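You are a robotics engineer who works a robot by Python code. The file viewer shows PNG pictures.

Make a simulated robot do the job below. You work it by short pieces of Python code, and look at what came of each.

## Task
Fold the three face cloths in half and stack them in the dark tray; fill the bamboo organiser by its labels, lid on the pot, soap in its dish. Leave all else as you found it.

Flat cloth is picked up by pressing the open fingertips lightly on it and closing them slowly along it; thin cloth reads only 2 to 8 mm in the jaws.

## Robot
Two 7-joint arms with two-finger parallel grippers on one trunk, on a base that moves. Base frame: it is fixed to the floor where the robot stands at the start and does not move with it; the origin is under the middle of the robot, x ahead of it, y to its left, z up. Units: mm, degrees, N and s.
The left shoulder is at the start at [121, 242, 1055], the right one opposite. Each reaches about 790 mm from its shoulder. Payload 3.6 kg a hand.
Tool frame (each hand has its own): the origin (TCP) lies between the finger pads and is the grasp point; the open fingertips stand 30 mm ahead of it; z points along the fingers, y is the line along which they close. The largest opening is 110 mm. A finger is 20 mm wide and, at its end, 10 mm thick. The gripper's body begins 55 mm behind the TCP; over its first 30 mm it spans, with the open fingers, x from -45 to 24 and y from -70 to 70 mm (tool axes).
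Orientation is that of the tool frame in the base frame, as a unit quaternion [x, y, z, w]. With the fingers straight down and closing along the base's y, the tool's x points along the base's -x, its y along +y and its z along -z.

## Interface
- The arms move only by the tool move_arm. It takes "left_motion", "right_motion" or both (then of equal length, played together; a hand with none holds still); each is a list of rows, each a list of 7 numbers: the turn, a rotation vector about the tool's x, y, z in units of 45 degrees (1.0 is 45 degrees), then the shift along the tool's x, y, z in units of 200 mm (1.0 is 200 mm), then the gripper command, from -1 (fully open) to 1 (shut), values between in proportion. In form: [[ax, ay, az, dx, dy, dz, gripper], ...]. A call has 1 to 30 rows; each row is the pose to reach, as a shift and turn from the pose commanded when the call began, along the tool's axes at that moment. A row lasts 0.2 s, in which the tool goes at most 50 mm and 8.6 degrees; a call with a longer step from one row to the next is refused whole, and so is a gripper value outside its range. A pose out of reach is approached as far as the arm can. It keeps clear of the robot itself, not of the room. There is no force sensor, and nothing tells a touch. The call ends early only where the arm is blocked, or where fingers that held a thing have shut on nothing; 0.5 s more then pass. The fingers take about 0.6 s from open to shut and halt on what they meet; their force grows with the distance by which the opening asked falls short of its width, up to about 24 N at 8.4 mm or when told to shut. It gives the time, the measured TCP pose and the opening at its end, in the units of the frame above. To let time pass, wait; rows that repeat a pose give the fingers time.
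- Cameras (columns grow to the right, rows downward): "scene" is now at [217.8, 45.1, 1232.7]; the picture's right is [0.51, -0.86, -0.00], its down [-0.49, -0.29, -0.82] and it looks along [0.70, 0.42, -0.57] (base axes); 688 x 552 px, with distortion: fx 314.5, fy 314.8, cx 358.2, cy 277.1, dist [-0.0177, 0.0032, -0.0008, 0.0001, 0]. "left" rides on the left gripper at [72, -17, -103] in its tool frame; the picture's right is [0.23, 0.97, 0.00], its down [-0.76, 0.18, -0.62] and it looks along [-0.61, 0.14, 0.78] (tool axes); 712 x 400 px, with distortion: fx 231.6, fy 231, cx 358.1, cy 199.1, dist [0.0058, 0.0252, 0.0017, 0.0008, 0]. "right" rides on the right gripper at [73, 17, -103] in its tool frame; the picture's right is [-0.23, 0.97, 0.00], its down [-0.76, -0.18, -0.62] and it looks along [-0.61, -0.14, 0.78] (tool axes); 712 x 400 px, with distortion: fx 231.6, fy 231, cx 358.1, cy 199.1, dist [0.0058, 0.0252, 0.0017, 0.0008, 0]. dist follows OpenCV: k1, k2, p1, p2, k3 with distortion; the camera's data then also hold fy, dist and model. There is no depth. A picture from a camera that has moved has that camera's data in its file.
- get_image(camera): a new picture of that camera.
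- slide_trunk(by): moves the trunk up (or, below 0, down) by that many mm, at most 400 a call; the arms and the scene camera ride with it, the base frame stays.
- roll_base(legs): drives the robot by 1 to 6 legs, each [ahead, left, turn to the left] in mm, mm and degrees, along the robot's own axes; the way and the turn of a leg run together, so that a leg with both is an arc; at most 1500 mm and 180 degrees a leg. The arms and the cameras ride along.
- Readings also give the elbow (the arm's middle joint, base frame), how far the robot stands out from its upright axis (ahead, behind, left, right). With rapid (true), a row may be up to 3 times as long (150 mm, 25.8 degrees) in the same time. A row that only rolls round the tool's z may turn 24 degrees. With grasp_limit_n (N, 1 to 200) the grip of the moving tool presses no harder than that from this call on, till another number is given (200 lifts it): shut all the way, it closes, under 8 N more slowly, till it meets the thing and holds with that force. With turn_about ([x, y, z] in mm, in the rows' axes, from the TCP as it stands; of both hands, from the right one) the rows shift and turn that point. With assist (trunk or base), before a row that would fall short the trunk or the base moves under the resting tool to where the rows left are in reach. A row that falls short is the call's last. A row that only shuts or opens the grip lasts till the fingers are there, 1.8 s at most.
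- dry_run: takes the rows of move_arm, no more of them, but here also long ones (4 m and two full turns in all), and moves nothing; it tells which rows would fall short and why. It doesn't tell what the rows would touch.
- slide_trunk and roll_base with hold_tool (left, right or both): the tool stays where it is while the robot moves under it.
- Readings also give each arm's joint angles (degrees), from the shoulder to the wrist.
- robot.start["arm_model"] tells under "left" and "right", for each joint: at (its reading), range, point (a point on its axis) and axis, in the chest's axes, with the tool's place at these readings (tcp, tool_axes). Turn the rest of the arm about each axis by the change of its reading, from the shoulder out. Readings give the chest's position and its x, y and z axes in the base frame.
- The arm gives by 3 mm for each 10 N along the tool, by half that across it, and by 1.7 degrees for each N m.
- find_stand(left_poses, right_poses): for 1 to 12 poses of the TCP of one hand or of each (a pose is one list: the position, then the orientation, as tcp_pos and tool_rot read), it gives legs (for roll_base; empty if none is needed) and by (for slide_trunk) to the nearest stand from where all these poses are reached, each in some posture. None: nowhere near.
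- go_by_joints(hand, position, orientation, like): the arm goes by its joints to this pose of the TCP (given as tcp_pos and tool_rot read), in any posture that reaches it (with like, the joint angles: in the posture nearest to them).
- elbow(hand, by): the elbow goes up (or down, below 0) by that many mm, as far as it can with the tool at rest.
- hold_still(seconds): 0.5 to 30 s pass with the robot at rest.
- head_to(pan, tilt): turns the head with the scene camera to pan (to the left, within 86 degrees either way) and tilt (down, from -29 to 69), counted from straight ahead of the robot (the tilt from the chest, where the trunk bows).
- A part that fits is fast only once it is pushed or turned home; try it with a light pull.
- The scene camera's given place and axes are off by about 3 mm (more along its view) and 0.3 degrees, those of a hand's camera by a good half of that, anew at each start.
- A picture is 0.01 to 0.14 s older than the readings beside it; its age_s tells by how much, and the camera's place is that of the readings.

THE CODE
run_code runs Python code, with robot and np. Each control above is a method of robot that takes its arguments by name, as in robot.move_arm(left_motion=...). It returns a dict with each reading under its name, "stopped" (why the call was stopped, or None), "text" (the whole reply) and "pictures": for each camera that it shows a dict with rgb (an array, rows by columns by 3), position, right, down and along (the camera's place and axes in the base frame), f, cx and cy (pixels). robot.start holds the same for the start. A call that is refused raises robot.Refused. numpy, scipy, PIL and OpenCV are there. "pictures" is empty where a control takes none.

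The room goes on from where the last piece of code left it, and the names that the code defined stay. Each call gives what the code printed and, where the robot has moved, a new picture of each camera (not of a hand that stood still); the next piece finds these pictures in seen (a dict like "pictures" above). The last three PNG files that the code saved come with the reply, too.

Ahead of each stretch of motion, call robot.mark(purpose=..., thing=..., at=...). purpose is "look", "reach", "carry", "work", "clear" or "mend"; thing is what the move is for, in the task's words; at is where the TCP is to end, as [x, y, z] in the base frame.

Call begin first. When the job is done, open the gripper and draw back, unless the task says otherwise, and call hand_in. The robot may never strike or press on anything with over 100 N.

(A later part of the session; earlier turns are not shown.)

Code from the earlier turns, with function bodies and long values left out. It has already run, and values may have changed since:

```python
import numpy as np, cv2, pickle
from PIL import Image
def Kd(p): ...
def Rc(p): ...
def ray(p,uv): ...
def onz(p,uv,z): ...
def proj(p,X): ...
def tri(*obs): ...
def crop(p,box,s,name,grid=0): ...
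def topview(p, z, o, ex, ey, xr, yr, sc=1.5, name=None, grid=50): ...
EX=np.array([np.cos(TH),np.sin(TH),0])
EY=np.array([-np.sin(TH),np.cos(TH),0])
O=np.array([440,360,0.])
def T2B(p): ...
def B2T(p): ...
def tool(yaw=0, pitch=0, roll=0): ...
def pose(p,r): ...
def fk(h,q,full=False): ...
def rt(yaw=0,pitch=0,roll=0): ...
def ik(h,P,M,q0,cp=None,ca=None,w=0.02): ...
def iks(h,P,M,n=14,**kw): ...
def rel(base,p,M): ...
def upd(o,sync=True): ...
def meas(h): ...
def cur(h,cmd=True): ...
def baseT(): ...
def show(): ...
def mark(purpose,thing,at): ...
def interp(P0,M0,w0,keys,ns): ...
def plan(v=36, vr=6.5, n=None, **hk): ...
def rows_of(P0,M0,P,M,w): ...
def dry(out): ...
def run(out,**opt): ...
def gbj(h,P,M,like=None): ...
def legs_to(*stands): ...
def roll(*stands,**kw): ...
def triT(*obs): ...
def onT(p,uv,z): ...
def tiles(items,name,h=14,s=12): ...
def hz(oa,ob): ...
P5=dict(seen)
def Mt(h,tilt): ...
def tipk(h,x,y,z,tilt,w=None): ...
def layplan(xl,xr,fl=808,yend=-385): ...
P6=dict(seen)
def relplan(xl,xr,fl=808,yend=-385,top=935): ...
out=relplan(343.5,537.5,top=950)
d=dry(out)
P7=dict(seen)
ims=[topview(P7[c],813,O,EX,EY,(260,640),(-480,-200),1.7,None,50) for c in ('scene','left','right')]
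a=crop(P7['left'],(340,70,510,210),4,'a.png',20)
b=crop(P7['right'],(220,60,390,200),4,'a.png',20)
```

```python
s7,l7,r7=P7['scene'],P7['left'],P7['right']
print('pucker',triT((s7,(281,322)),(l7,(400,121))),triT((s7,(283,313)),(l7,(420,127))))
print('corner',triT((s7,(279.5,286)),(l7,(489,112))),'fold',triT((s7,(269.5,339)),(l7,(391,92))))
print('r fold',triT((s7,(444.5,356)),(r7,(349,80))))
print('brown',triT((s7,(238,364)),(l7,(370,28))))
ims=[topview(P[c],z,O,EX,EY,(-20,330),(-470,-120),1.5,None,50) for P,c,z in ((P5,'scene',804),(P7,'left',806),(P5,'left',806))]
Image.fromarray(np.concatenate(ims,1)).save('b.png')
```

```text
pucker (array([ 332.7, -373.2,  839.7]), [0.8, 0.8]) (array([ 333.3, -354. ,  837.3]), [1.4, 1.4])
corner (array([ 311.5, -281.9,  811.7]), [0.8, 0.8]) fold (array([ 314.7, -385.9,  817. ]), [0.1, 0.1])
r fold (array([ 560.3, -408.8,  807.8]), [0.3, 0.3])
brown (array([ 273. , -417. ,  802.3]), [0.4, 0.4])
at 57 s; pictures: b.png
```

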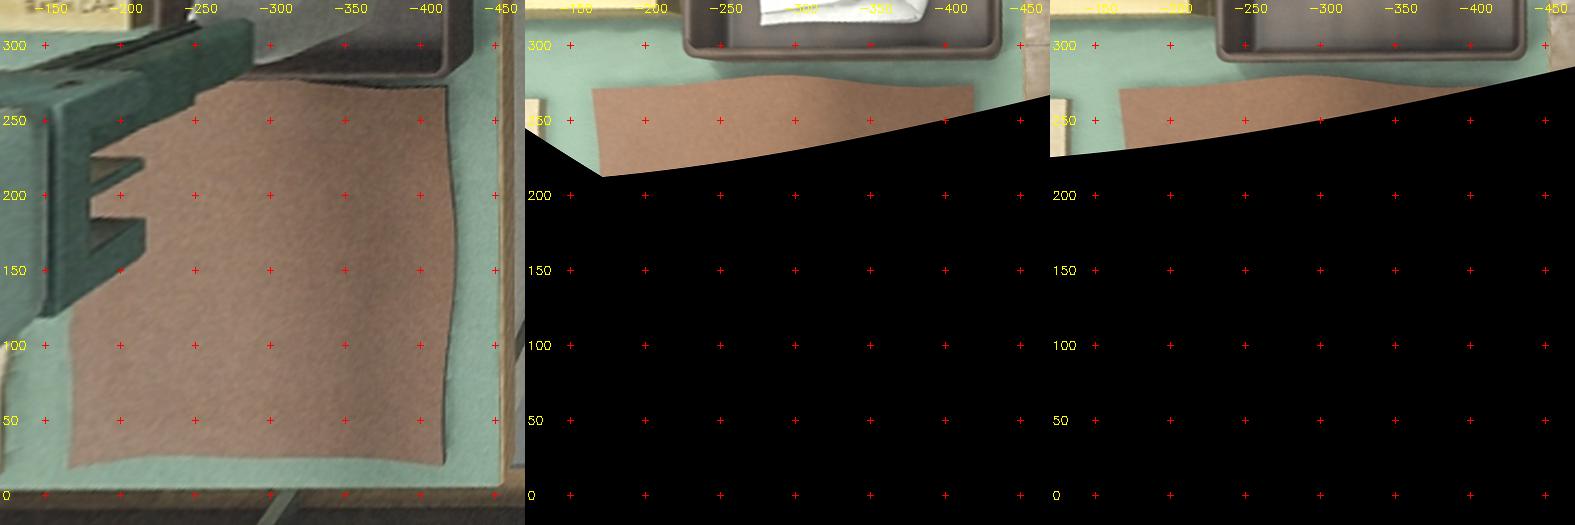

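```python
M=Mt('left',0)
out=plan(left=[([334,-322,895],M,0),([334,-318,856],M,0),([334,-345,851],M,0),([334,-380,848],M,0),([334,-408,847],M,0),([334,-411,880],M,0),([322,-400,950],M,44)],n=[4,2,2,2,2,2,3])
d=dry(out)
if 'every row' in d['text']:
    mark('mend','white face cloth',[334,-408,847]); run(out); show()
```

```text
dry 17 rows: every row is in reach
left [ 322.7 -399.9  950.7] z [ 0.01 -0.   -1.  ] x [-1.    0.   -0.01] w 44.0 [ 124.   36.  -92.  120.  141. -109.   29.] err [0.7 0.1 0.7]
right [ 534.2 -411.5  950.8] z [-0.  0. -1.] x [ 1.  0. -0.] w 43.8 [ 126.   32.  -93.  120.  141. -106.   31.] err [-1.8  0.3  0.8]
base [ 436.9 -841.8   89.7] t 60.7 stopped None chest [1120.7, -161.6, 1058.6] trunk [-172.0, 591.0]
at 61 s; pictures: scene, left
```

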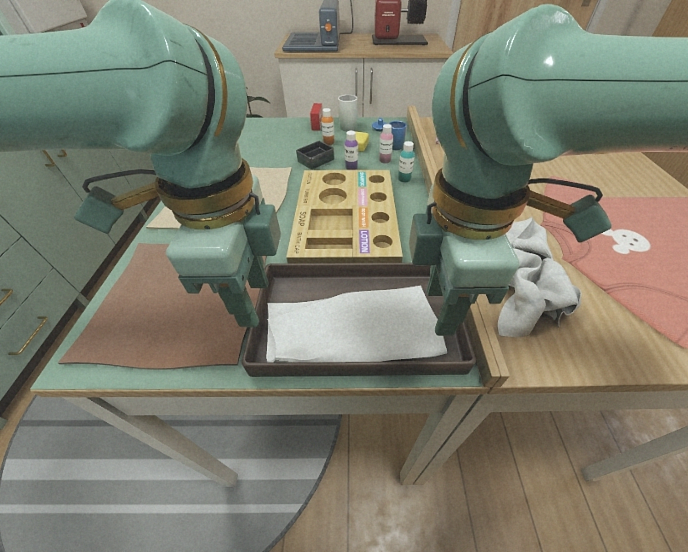

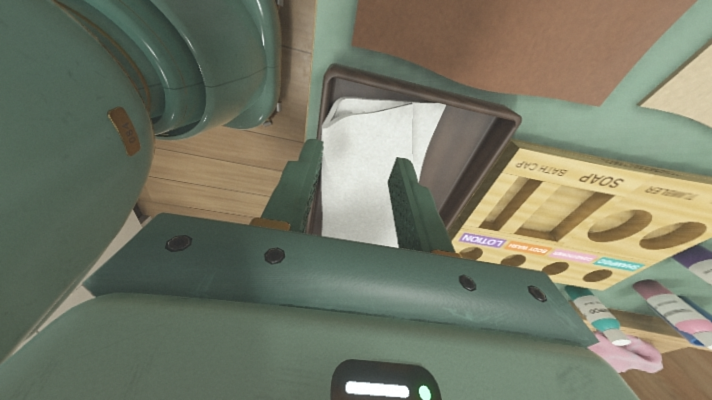

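```python
def snap(): return {c:robot.get_image(camera=c)['pictures'][c] for c in('scene','left','right')}
P8=snap()
ims=[topview(P8[c],812,O,EX,EY,(260,640),(-480,-200),1.7,None,50) for c in ('scene','left','right')]
Image.fromarray(np.concatenate(ims,1)).save('b.png')
a=crop(P8['left'],(300,70,470,210),4,'a.png',20); b=crop(P8['right'],(220,60,390,200),4,'a.png',20)
Image.fromarray(np.concatenate([a,b],1)).save('a.png')
crop(P8['scene'],(240,260,480,380),6,'c.png',20);
```

```text
at 61 s; pictures: b.png, a.png, c.png
```

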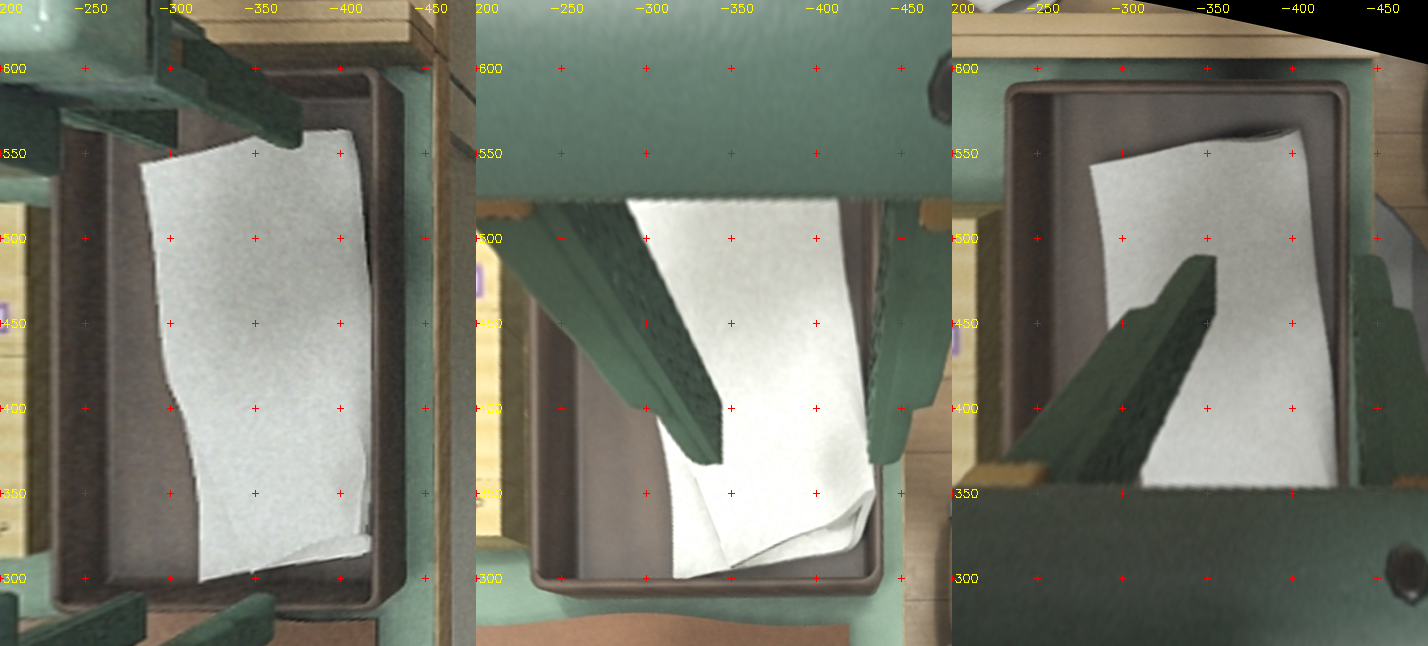

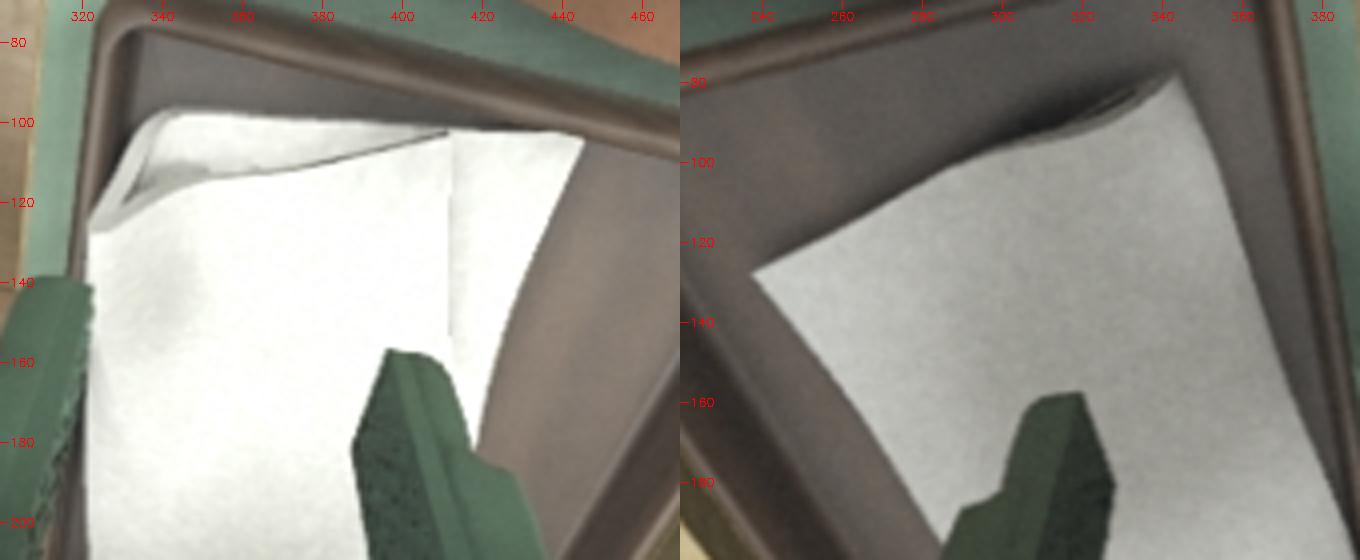

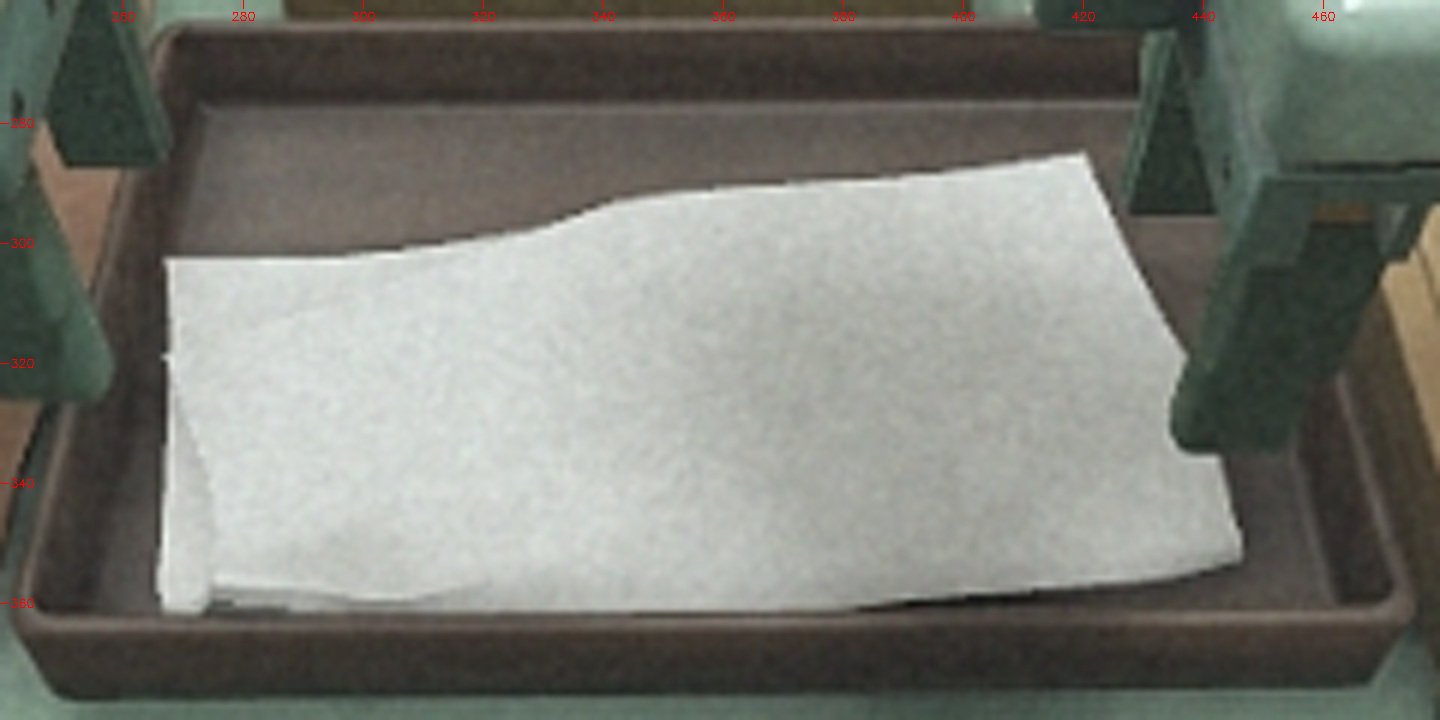

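```python
M=Mt('left',0)
out=plan(left=[([319,-330,870],M,0),([319,-327,838],M,0)],n=[3,4])
mark('mend','white face cloth',[319,-327,838]); run(out); show()
```

```text
left [ 319.1 -328.   840. ] z [-0.  0. -1.] x [-1.  0.  0.] w 0.0 [ 106.   33.  -94.  106.  121. -104.   16.] err [ 0.1 -1.   2. ]
right [ 534.3 -411.8  951.8] z [-0.  0. -1.] x [ 1.  0. -0.] w 43.8 [ 126.   32.  -93.  120.  141. -106.   31.] err [-1.7 -0.   1.8]
base [ 436.9 -841.8   89.7] t 62.4 stopped None chest [1120.9, -162.4, 1058.7] trunk [-172.0, 591.0]
at 62 s; pictures: scene, left
```

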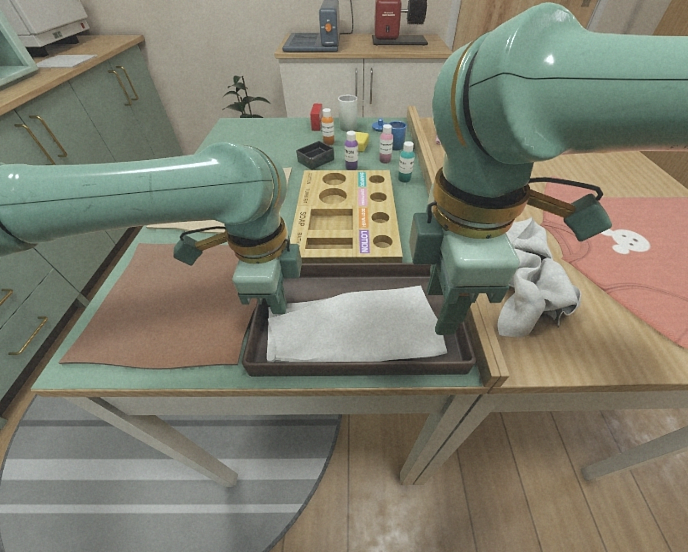

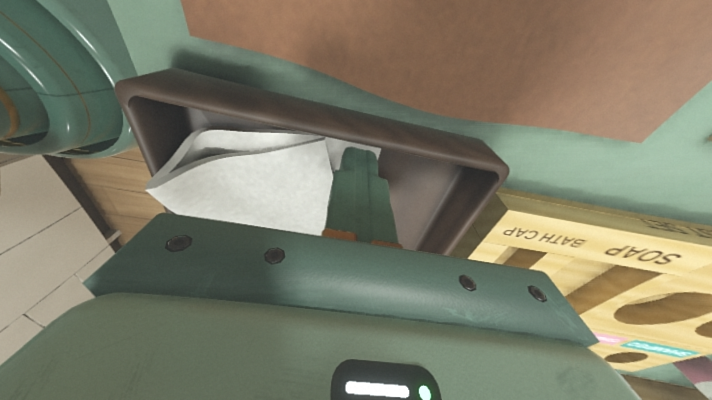

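```python
out=plan(left=[([327,-294,837.5],M,0)],n=[5])
mark('mend','white face cloth',[327,-294,838]); run(out); show()
```

```text
left [ 327.2 -295.6  839.6] z [-0. -0. -1.] x [-1.  0.  0.] w 0.0 [ 106.   29.  -93.   97.  122. -105.   11.] err [ 0.2 -1.6  2.1]
right [ 534.3 -411.8  951.7] z [-0.  0. -1.] x [ 1.  0. -0.] w 43.8 [ 126.   32.  -93.  120.  141. -106.   31.] err [-1.7 -0.   1.7]
base [ 436.9 -841.8   89.7] t 63.9 stopped None chest [1120.9, -162.4, 1058.6] trunk [-172.0, 591.0]
at 64 s; pictures: scene, left
```

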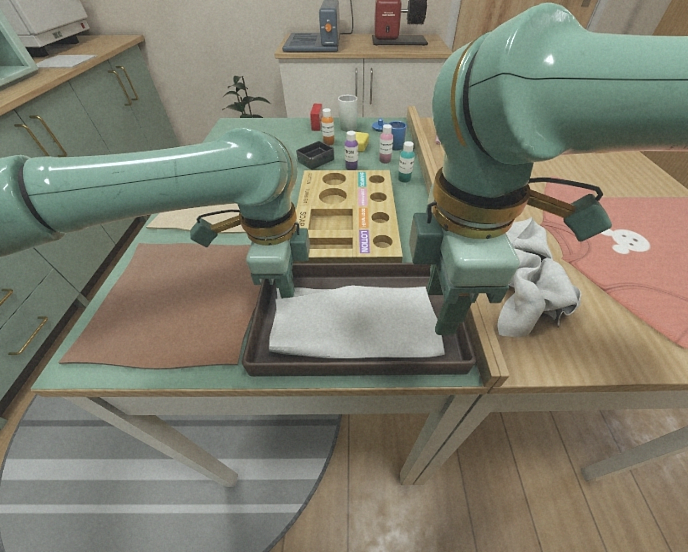

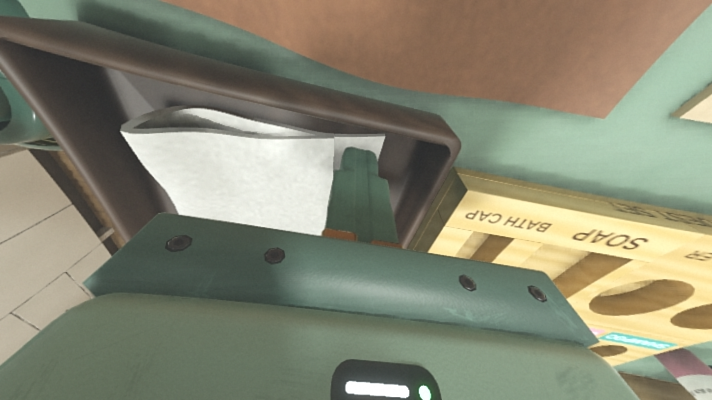

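```python
P9=snap()
ims=[topview(P9[c],812,O,EX,EY,(260,640),(-480,-200),1.7,None,50) for c in ('scene','left','right')]
Image.fromarray(np.concatenate(ims,1)).save('b.png')
print(onT(P9['left'],(333,138),813),onT(P9['left'],(385,136),810),triT((P9['left'],(121,130)),(P9['scene'],(270,351))))
crop(P9['left'],(100,80,420,240),4,'a.png',20);
```

```text
[ 313.8 -314.8  813. ] [ 306.7 -284.4  810. ] (array([ 324.2, -413.9,  833.4]), [0.4, 0.4])
at 64 s; pictures: b.png, a.png
```

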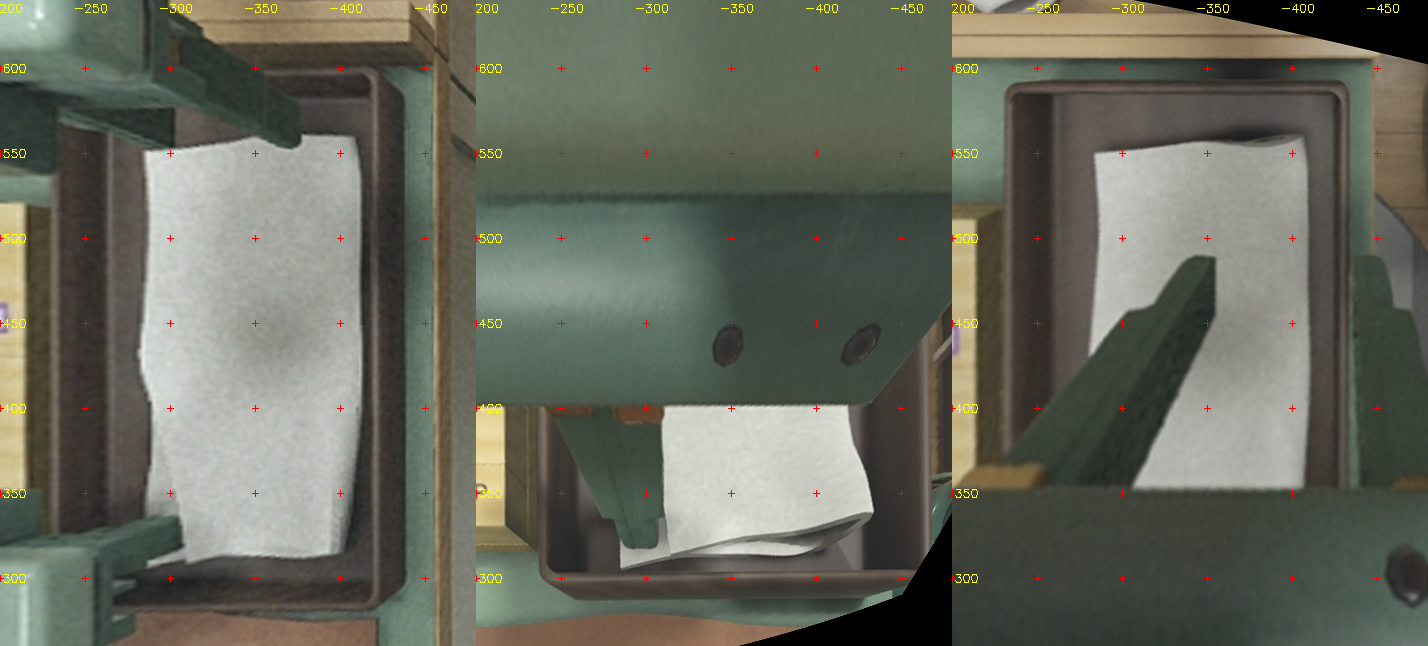

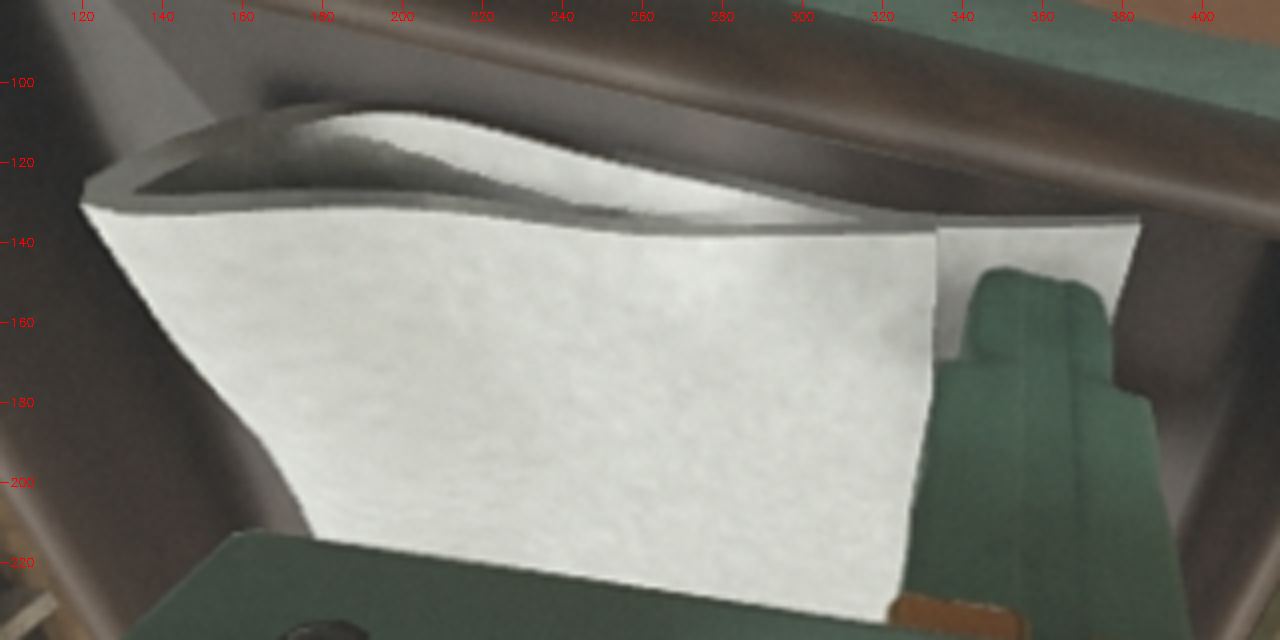

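```python
out=plan(left=[([328,-300,853],M,0),([332,-326,854],M,0),([332,-331,841],M,0),([332,-330.5,840.5],M,0),([329,-305,840.5],M,0)],n=[2,2,2,1,5])
mark('mend','white face cloth',[329,-305,841]); run(out); show()
```

```text
left [ 329.7 -306.3  843.2] z [-0. -0. -1.] x [-1.  0.  0.] w 0.0 [ 107.   30.  -94.   99.  122. -105.   13.] err [ 0.7 -1.3  2.7]
right [ 534.4 -411.7  951.7] z [-0.  0. -1.] x [ 1.  0. -0.] w 43.8 [ 126.   32.  -93.  120.  141. -106.   31.] err [-1.5  0.1  1.7]
base [ 436.9 -841.8   89.7] t 66.6 stopped None chest [1121.0, -162.2, 1058.6] trunk [-172.0, 591.0]
at 67 s; pictures: scene, left
```

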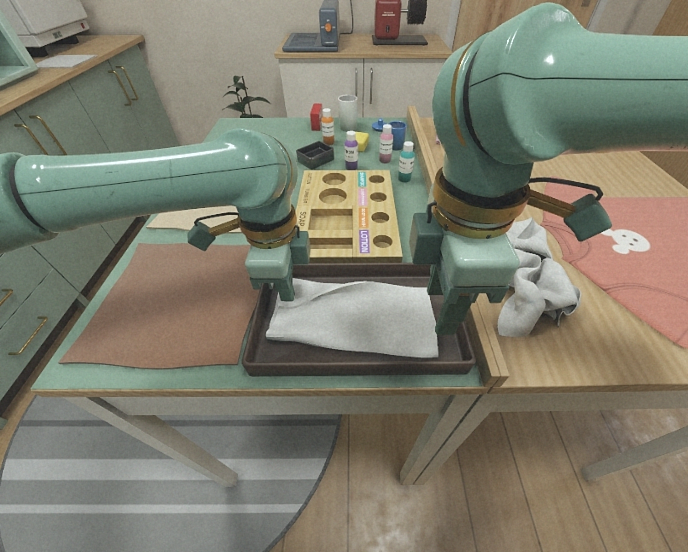

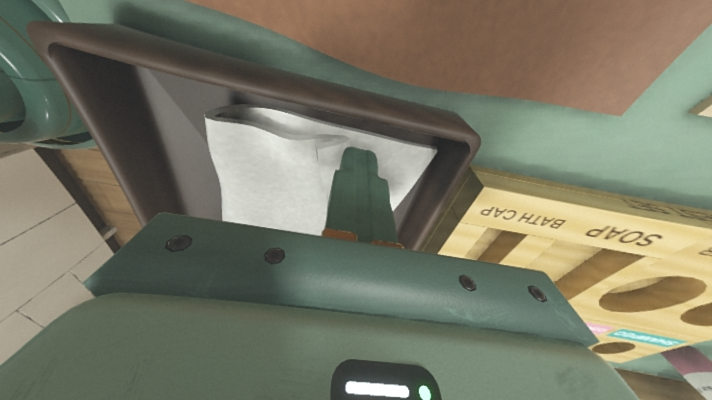

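```python
P9=snap()
ims=[topview(P9[c],812,O,EX,EY,(260,640),(-480,-200),1.7,None,50) for c in ('scene','left','right')]
Image.fromarray(np.concatenate(ims,1)).save('b.png')
crop(P9['left'],(190,90,460,240),5,'a.png',20);crop(P9['scene'],(240,260,480,380),6,'c.png',20);
```

```text
at 67 s; pictures: b.png, a.png, c.png
```

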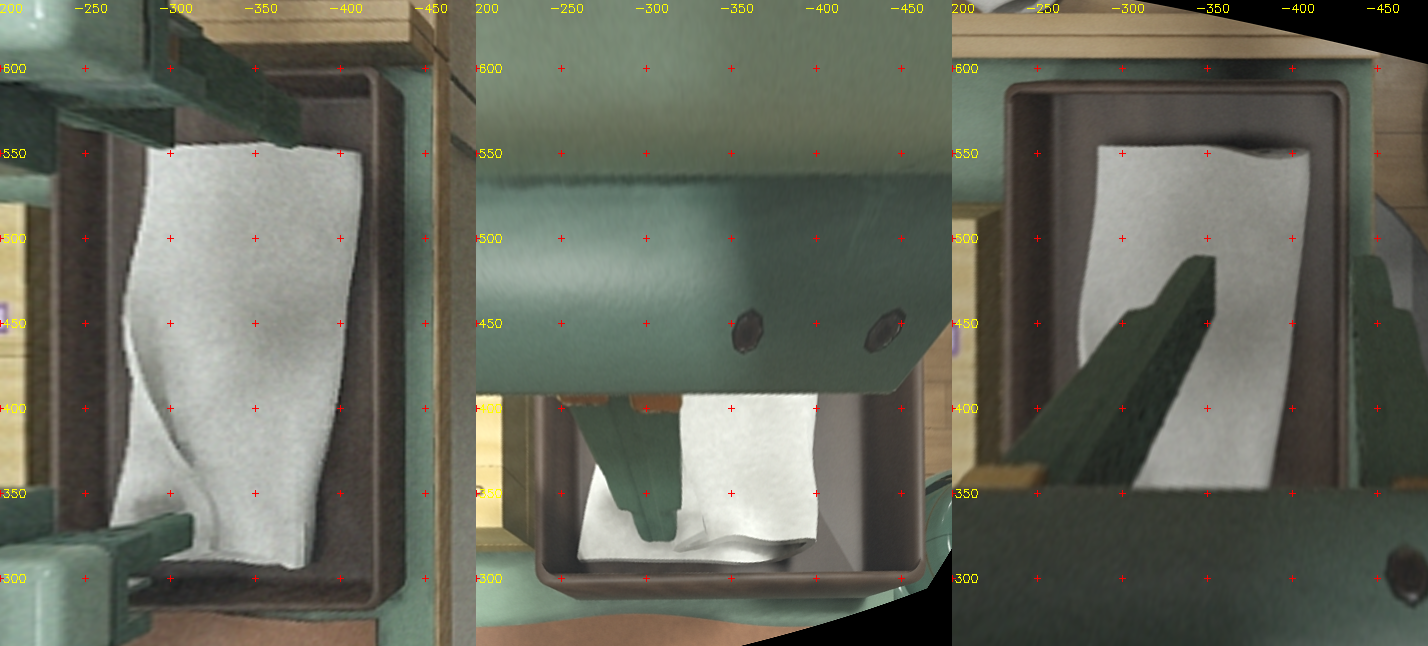

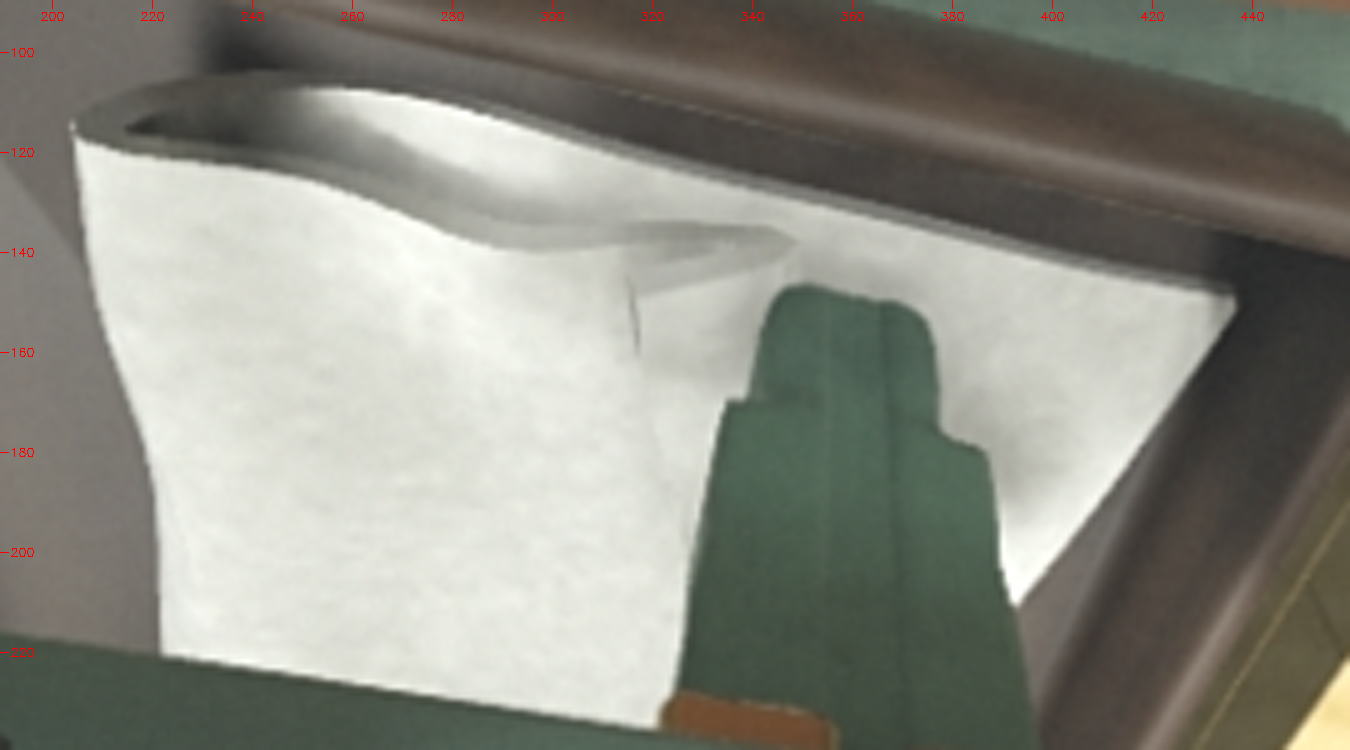

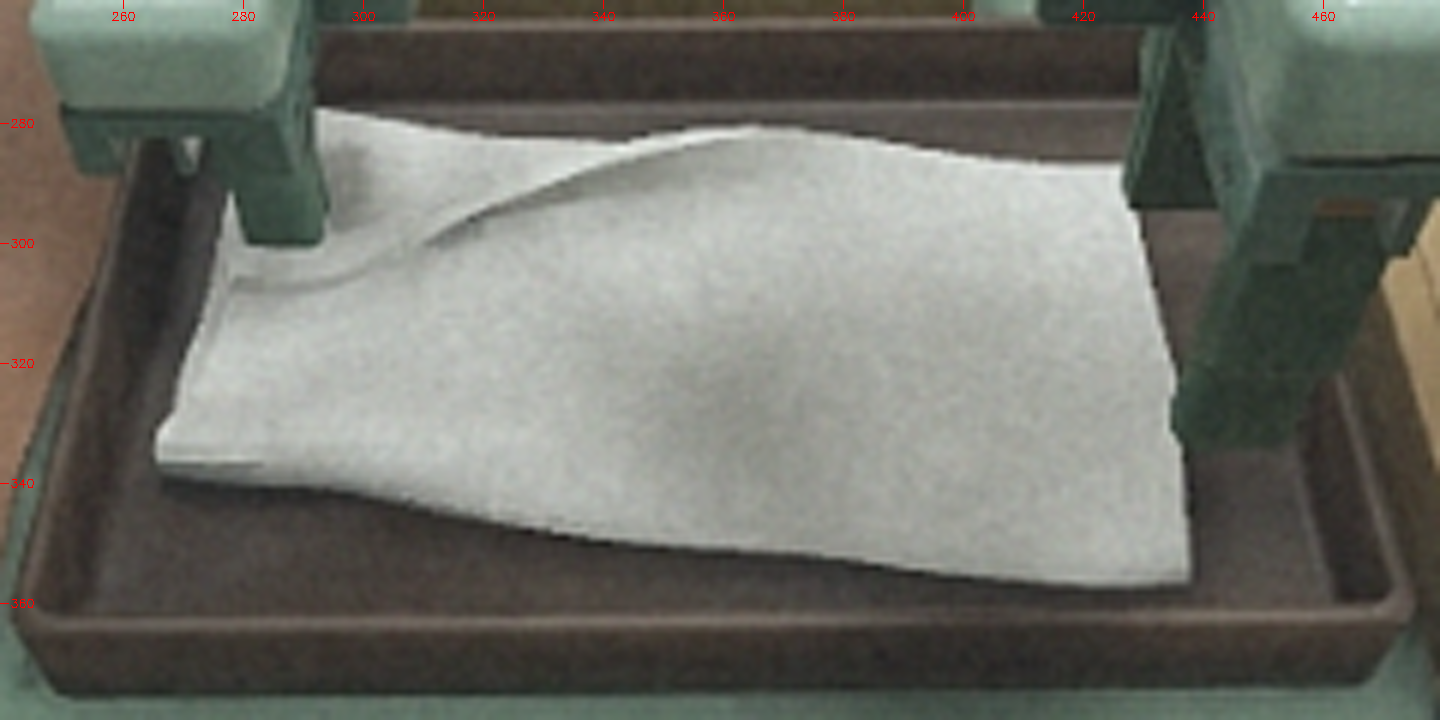

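```python
out=plan(left=[([329,-303,865],M,0),([329,-310,895],M,30)],n=[3,2])
mark('mend','white face cloth',[329,-310,895]); run(out); show()
P10=snap()
ims=[topview(P10[c],814,O,EX,EY,(260,640),(-480,-200),1.7,None,50) for c in ('scene','left','right')]
Image.fromarray(np.concatenate(ims,1)).save('b.png')
crop(P10['left'],(220,50,460,200),5,'a.png',20);crop(P10['scene'],(240,260,480,380),6,'c.png',20);
```

```text
left [ 328.1 -310.3  895.6] z [-0.  0. -1.] x [-1.  0.  0.] w 30.1 [ 114.   30.  -93.  100.  131. -109.   16.] err [-0.9 -0.3  0.6]
right [ 534.2 -411.2  951.5] z [-0.  0. -1.] x [ 1.  0. -0.] w 43.8 [ 126.   32.  -93.  120.  141. -106.   31.] err [-1.7  0.6  1.5]
base [ 436.9 -841.8   89.7] t 68.6 stopped None chest [1120.6, -161.6, 1058.3] trunk [-172.0, 591.0]
at 69 s; pictures: scene, left, b.png, a.png, c.png
```

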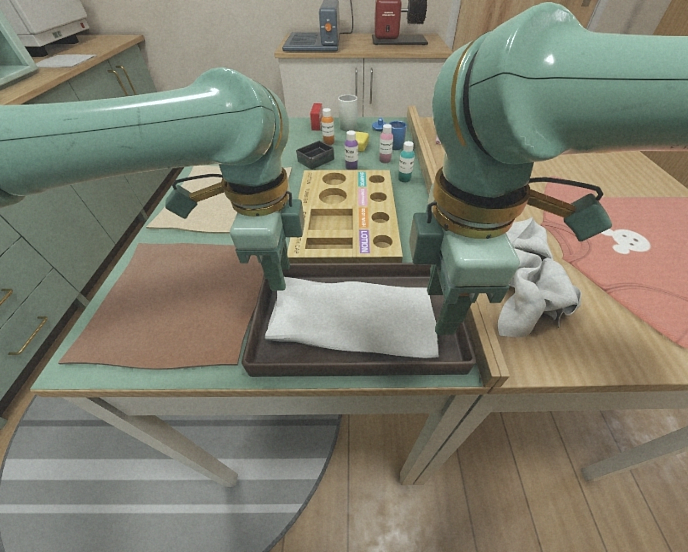

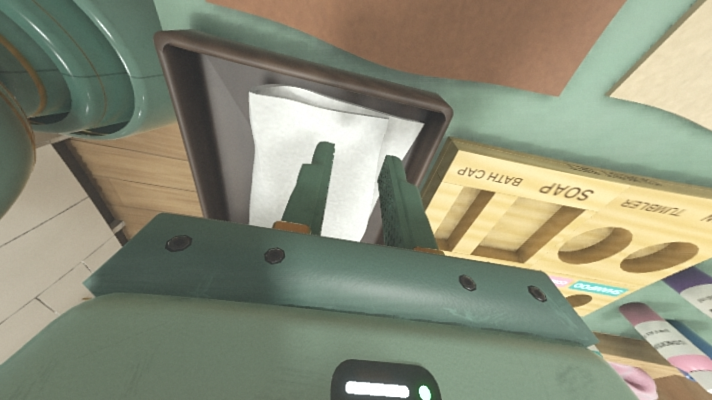

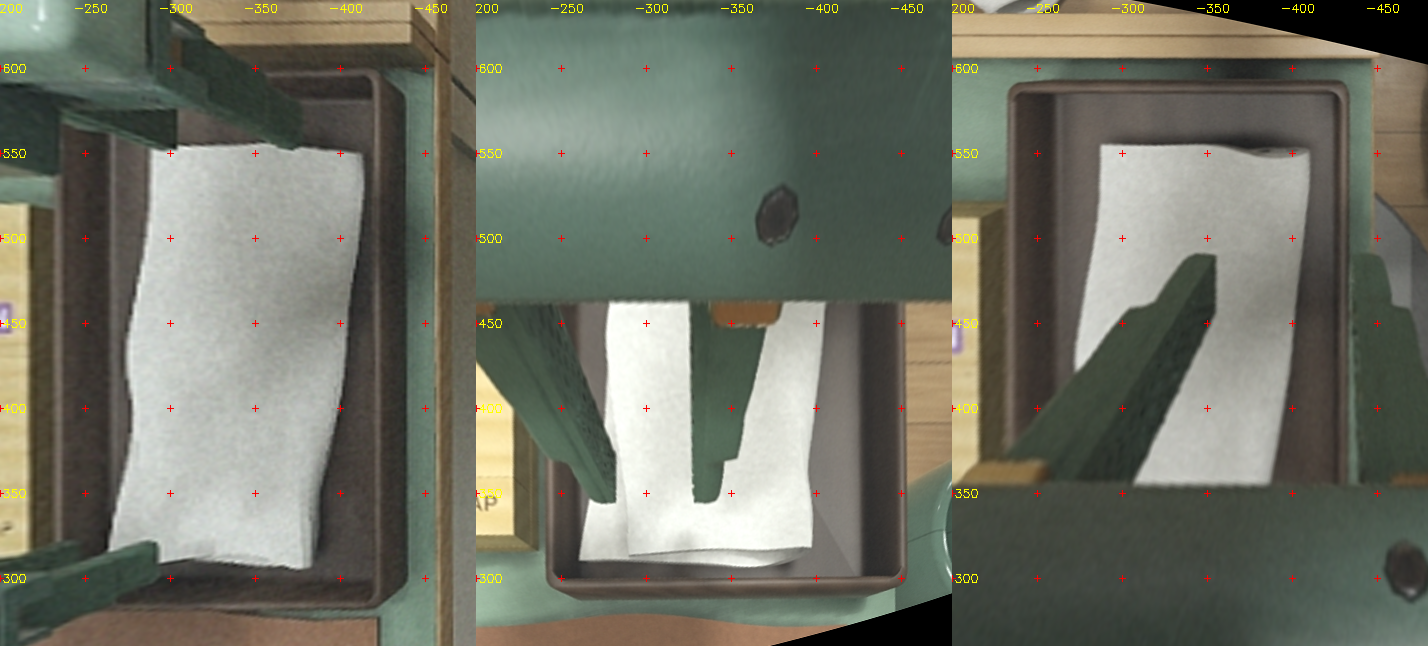

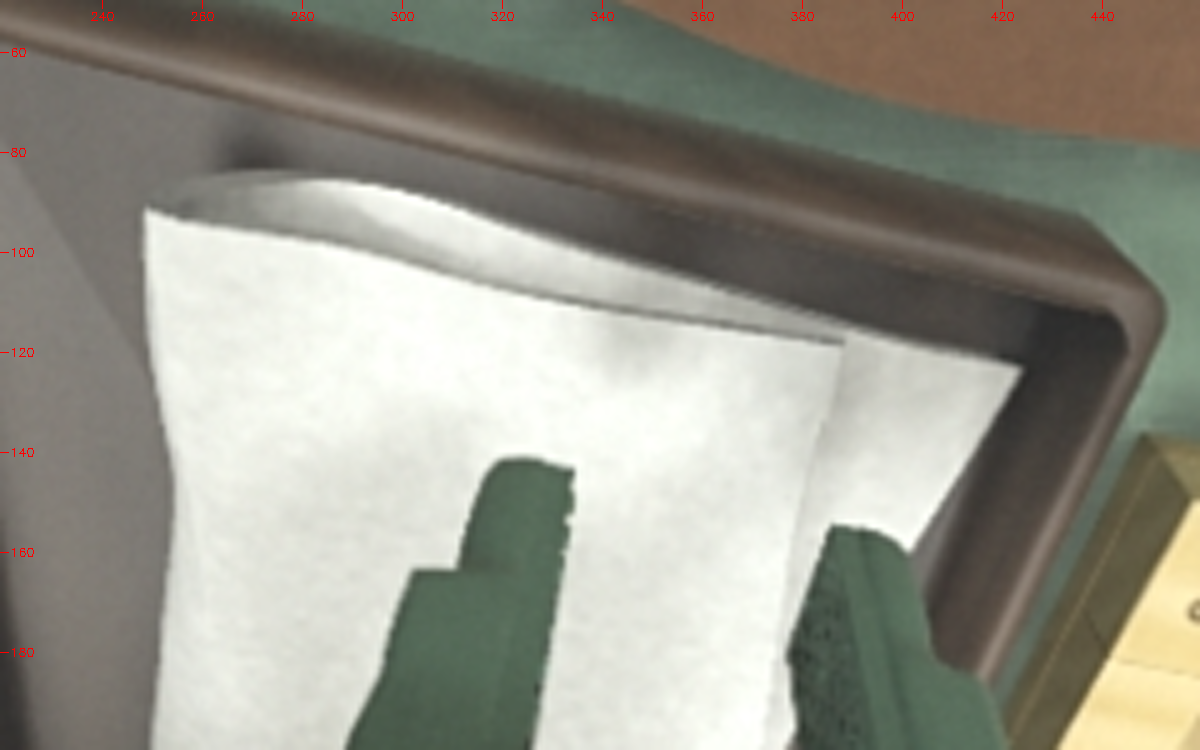

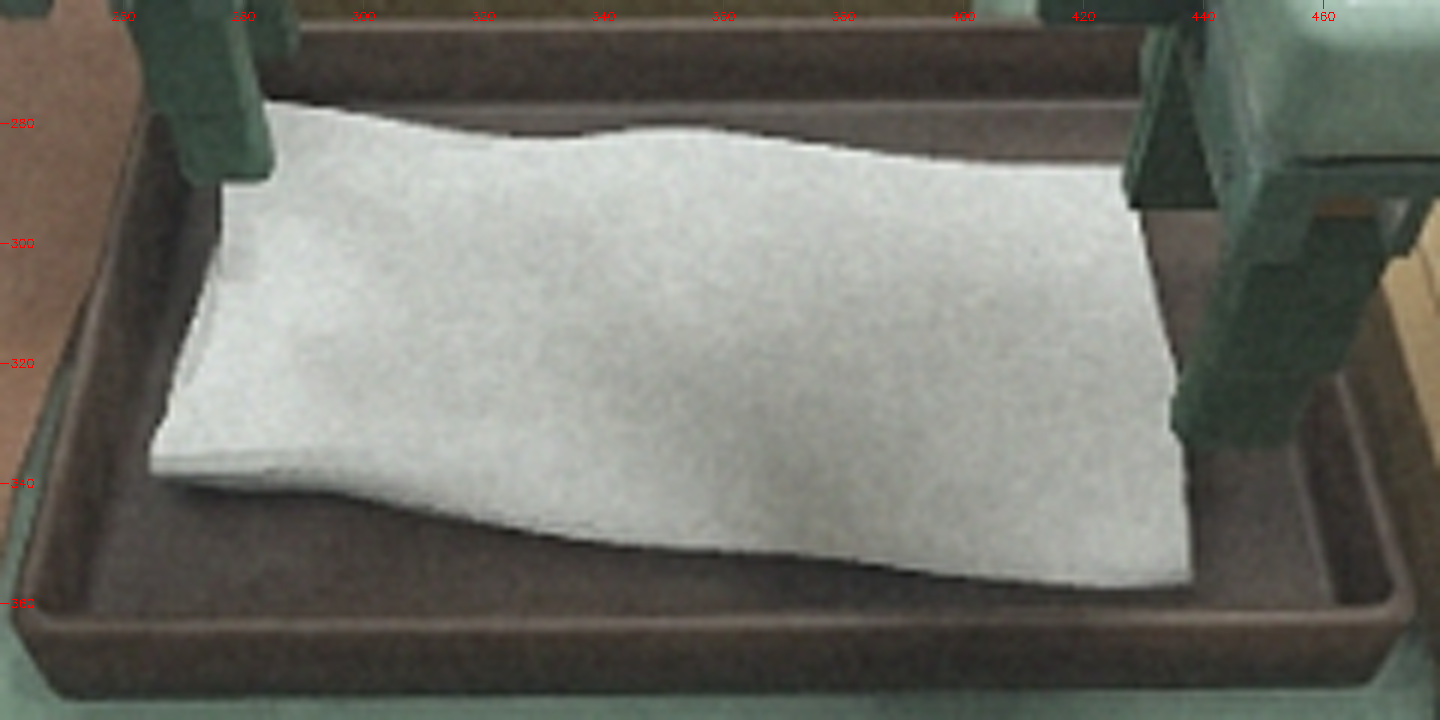

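```python
out=plan(left=[([328,-306,862],M,44)],n=[3])
mark('mend','white face cloth',[328,-306,842]); run(out); show()
P11=snap()
crop(P11['left'],(220,70,460,220),5,'a.png',20);
```

```text
left [ 326.8 -306.1  863.2] z [-0. -0. -1.] x [-1.  0.  0.] w 44.0 [ 109.   30.  -93.  100.  126. -106.   14.] err [-1.2 -0.1  1.2]
right [ 534.3 -411.2  951.6] z [-0.  0. -1.] x [ 1.  0. -0.] w 43.8 [ 126.   32.  -93.  120.  141. -106.   31.] err [-1.7  0.5  1.6]
base [ 436.9 -841.8   89.7] t 69.7 stopped None chest [1120.7, -161.7, 1058.3] trunk [-172.0, 591.0]
at 70 s; pictures: scene, left, a.png
```

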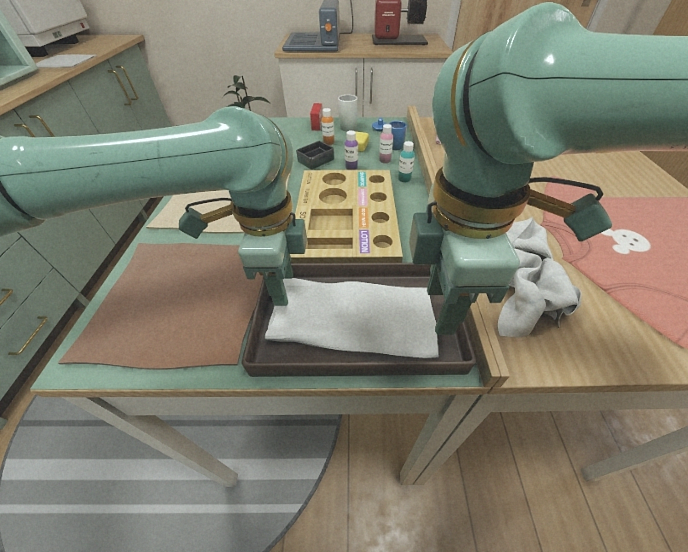

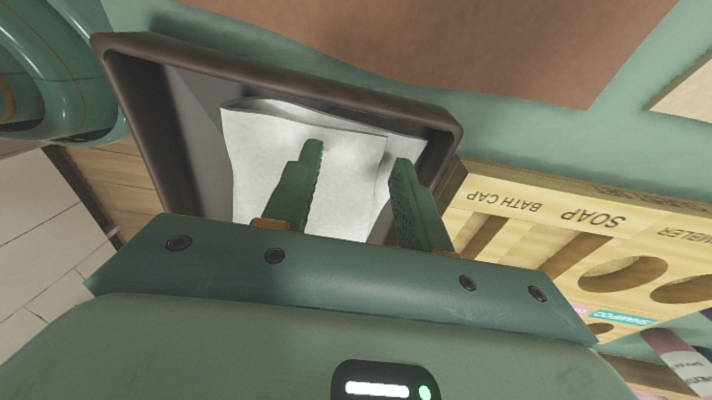

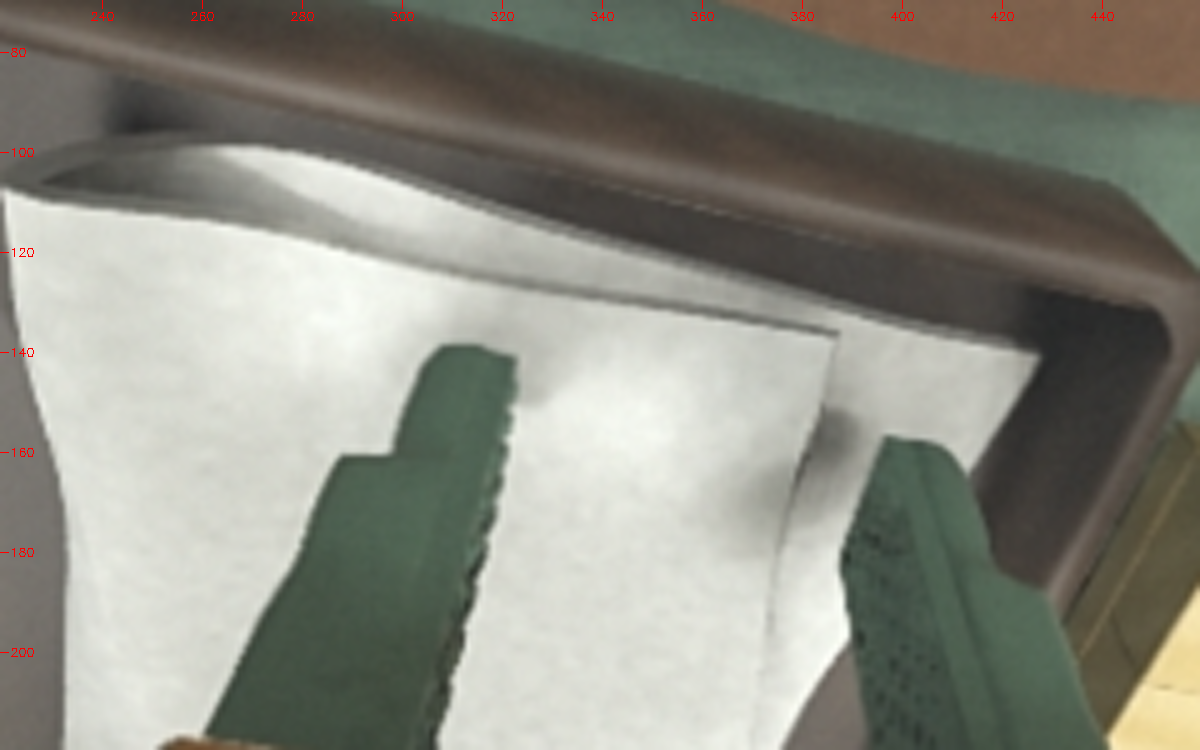

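```python
print('top',triT((P10['left'],(388.3,118.3)),(P11['left'],(387,136.5))))
print('bot',triT((P10['left'],(424,123)),(P11['left'],(427.7,140.5))))
print('apex',triT((P10['left'],(248.5,91.5)),(P11['left'],(220,107))))
for uv in[(387,136.5),(383,153),(377,172),(374,190),(371,215)]: print(onT(P11['left'],uv,815))
```

```text
top (array([ 309.1, -292.5,  827. ]), [0.1, 0.1])
bot (array([ 310. , -261.2,  815. ]), [0.1, 0.1])
apex (array([ 312.3, -390.8,  831.4]), [0.1, 0.1])
[ 313.7 -289.8  815. ]
[ 326.4 -288.7  815. ]
[ 342.9 -288.5  815. ]
[ 359.9 -286.1  815. ]
[ 386.9 -281.3  815. ]
at 70 s; pictures: none, as the robot has not moved
```

```python
out=plan(left=[([328,-305,841.3],M,44),([328,-305.5,841.3],M,43),([328,-324,841.3],M,6),([328,-324.5,841.3],M,0)],n=[3,1,5,2])
mark('mend','white face cloth',[328,-324,842]); run(out); show()
P12=snap()
crop(P12['left'],(220,90,500,240),5,'a.png',20);
```

```text
left [ 326.5 -323.9  844.5] z [ 0.  0. -1.] x [-1. -0. -0.] w 7.5 [ 106.   32.  -93.  104.  122. -105.   17.] err [-1.5  0.6  3.2]
right [ 534.3 -411.4  951.5] z [-0.  0. -1.] x [ 1.  0. -0.] w 43.8 [ 126.   32.  -93.  120.  141. -106.   31.] err [-1.6  0.4  1.5]
base [ 436.9 -841.8   89.7] t 72.7 stopped None chest [1120.8, -161.8, 1058.4] trunk [-172.0, 591.0]
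at 73 s; pictures: scene, left, a.png
```

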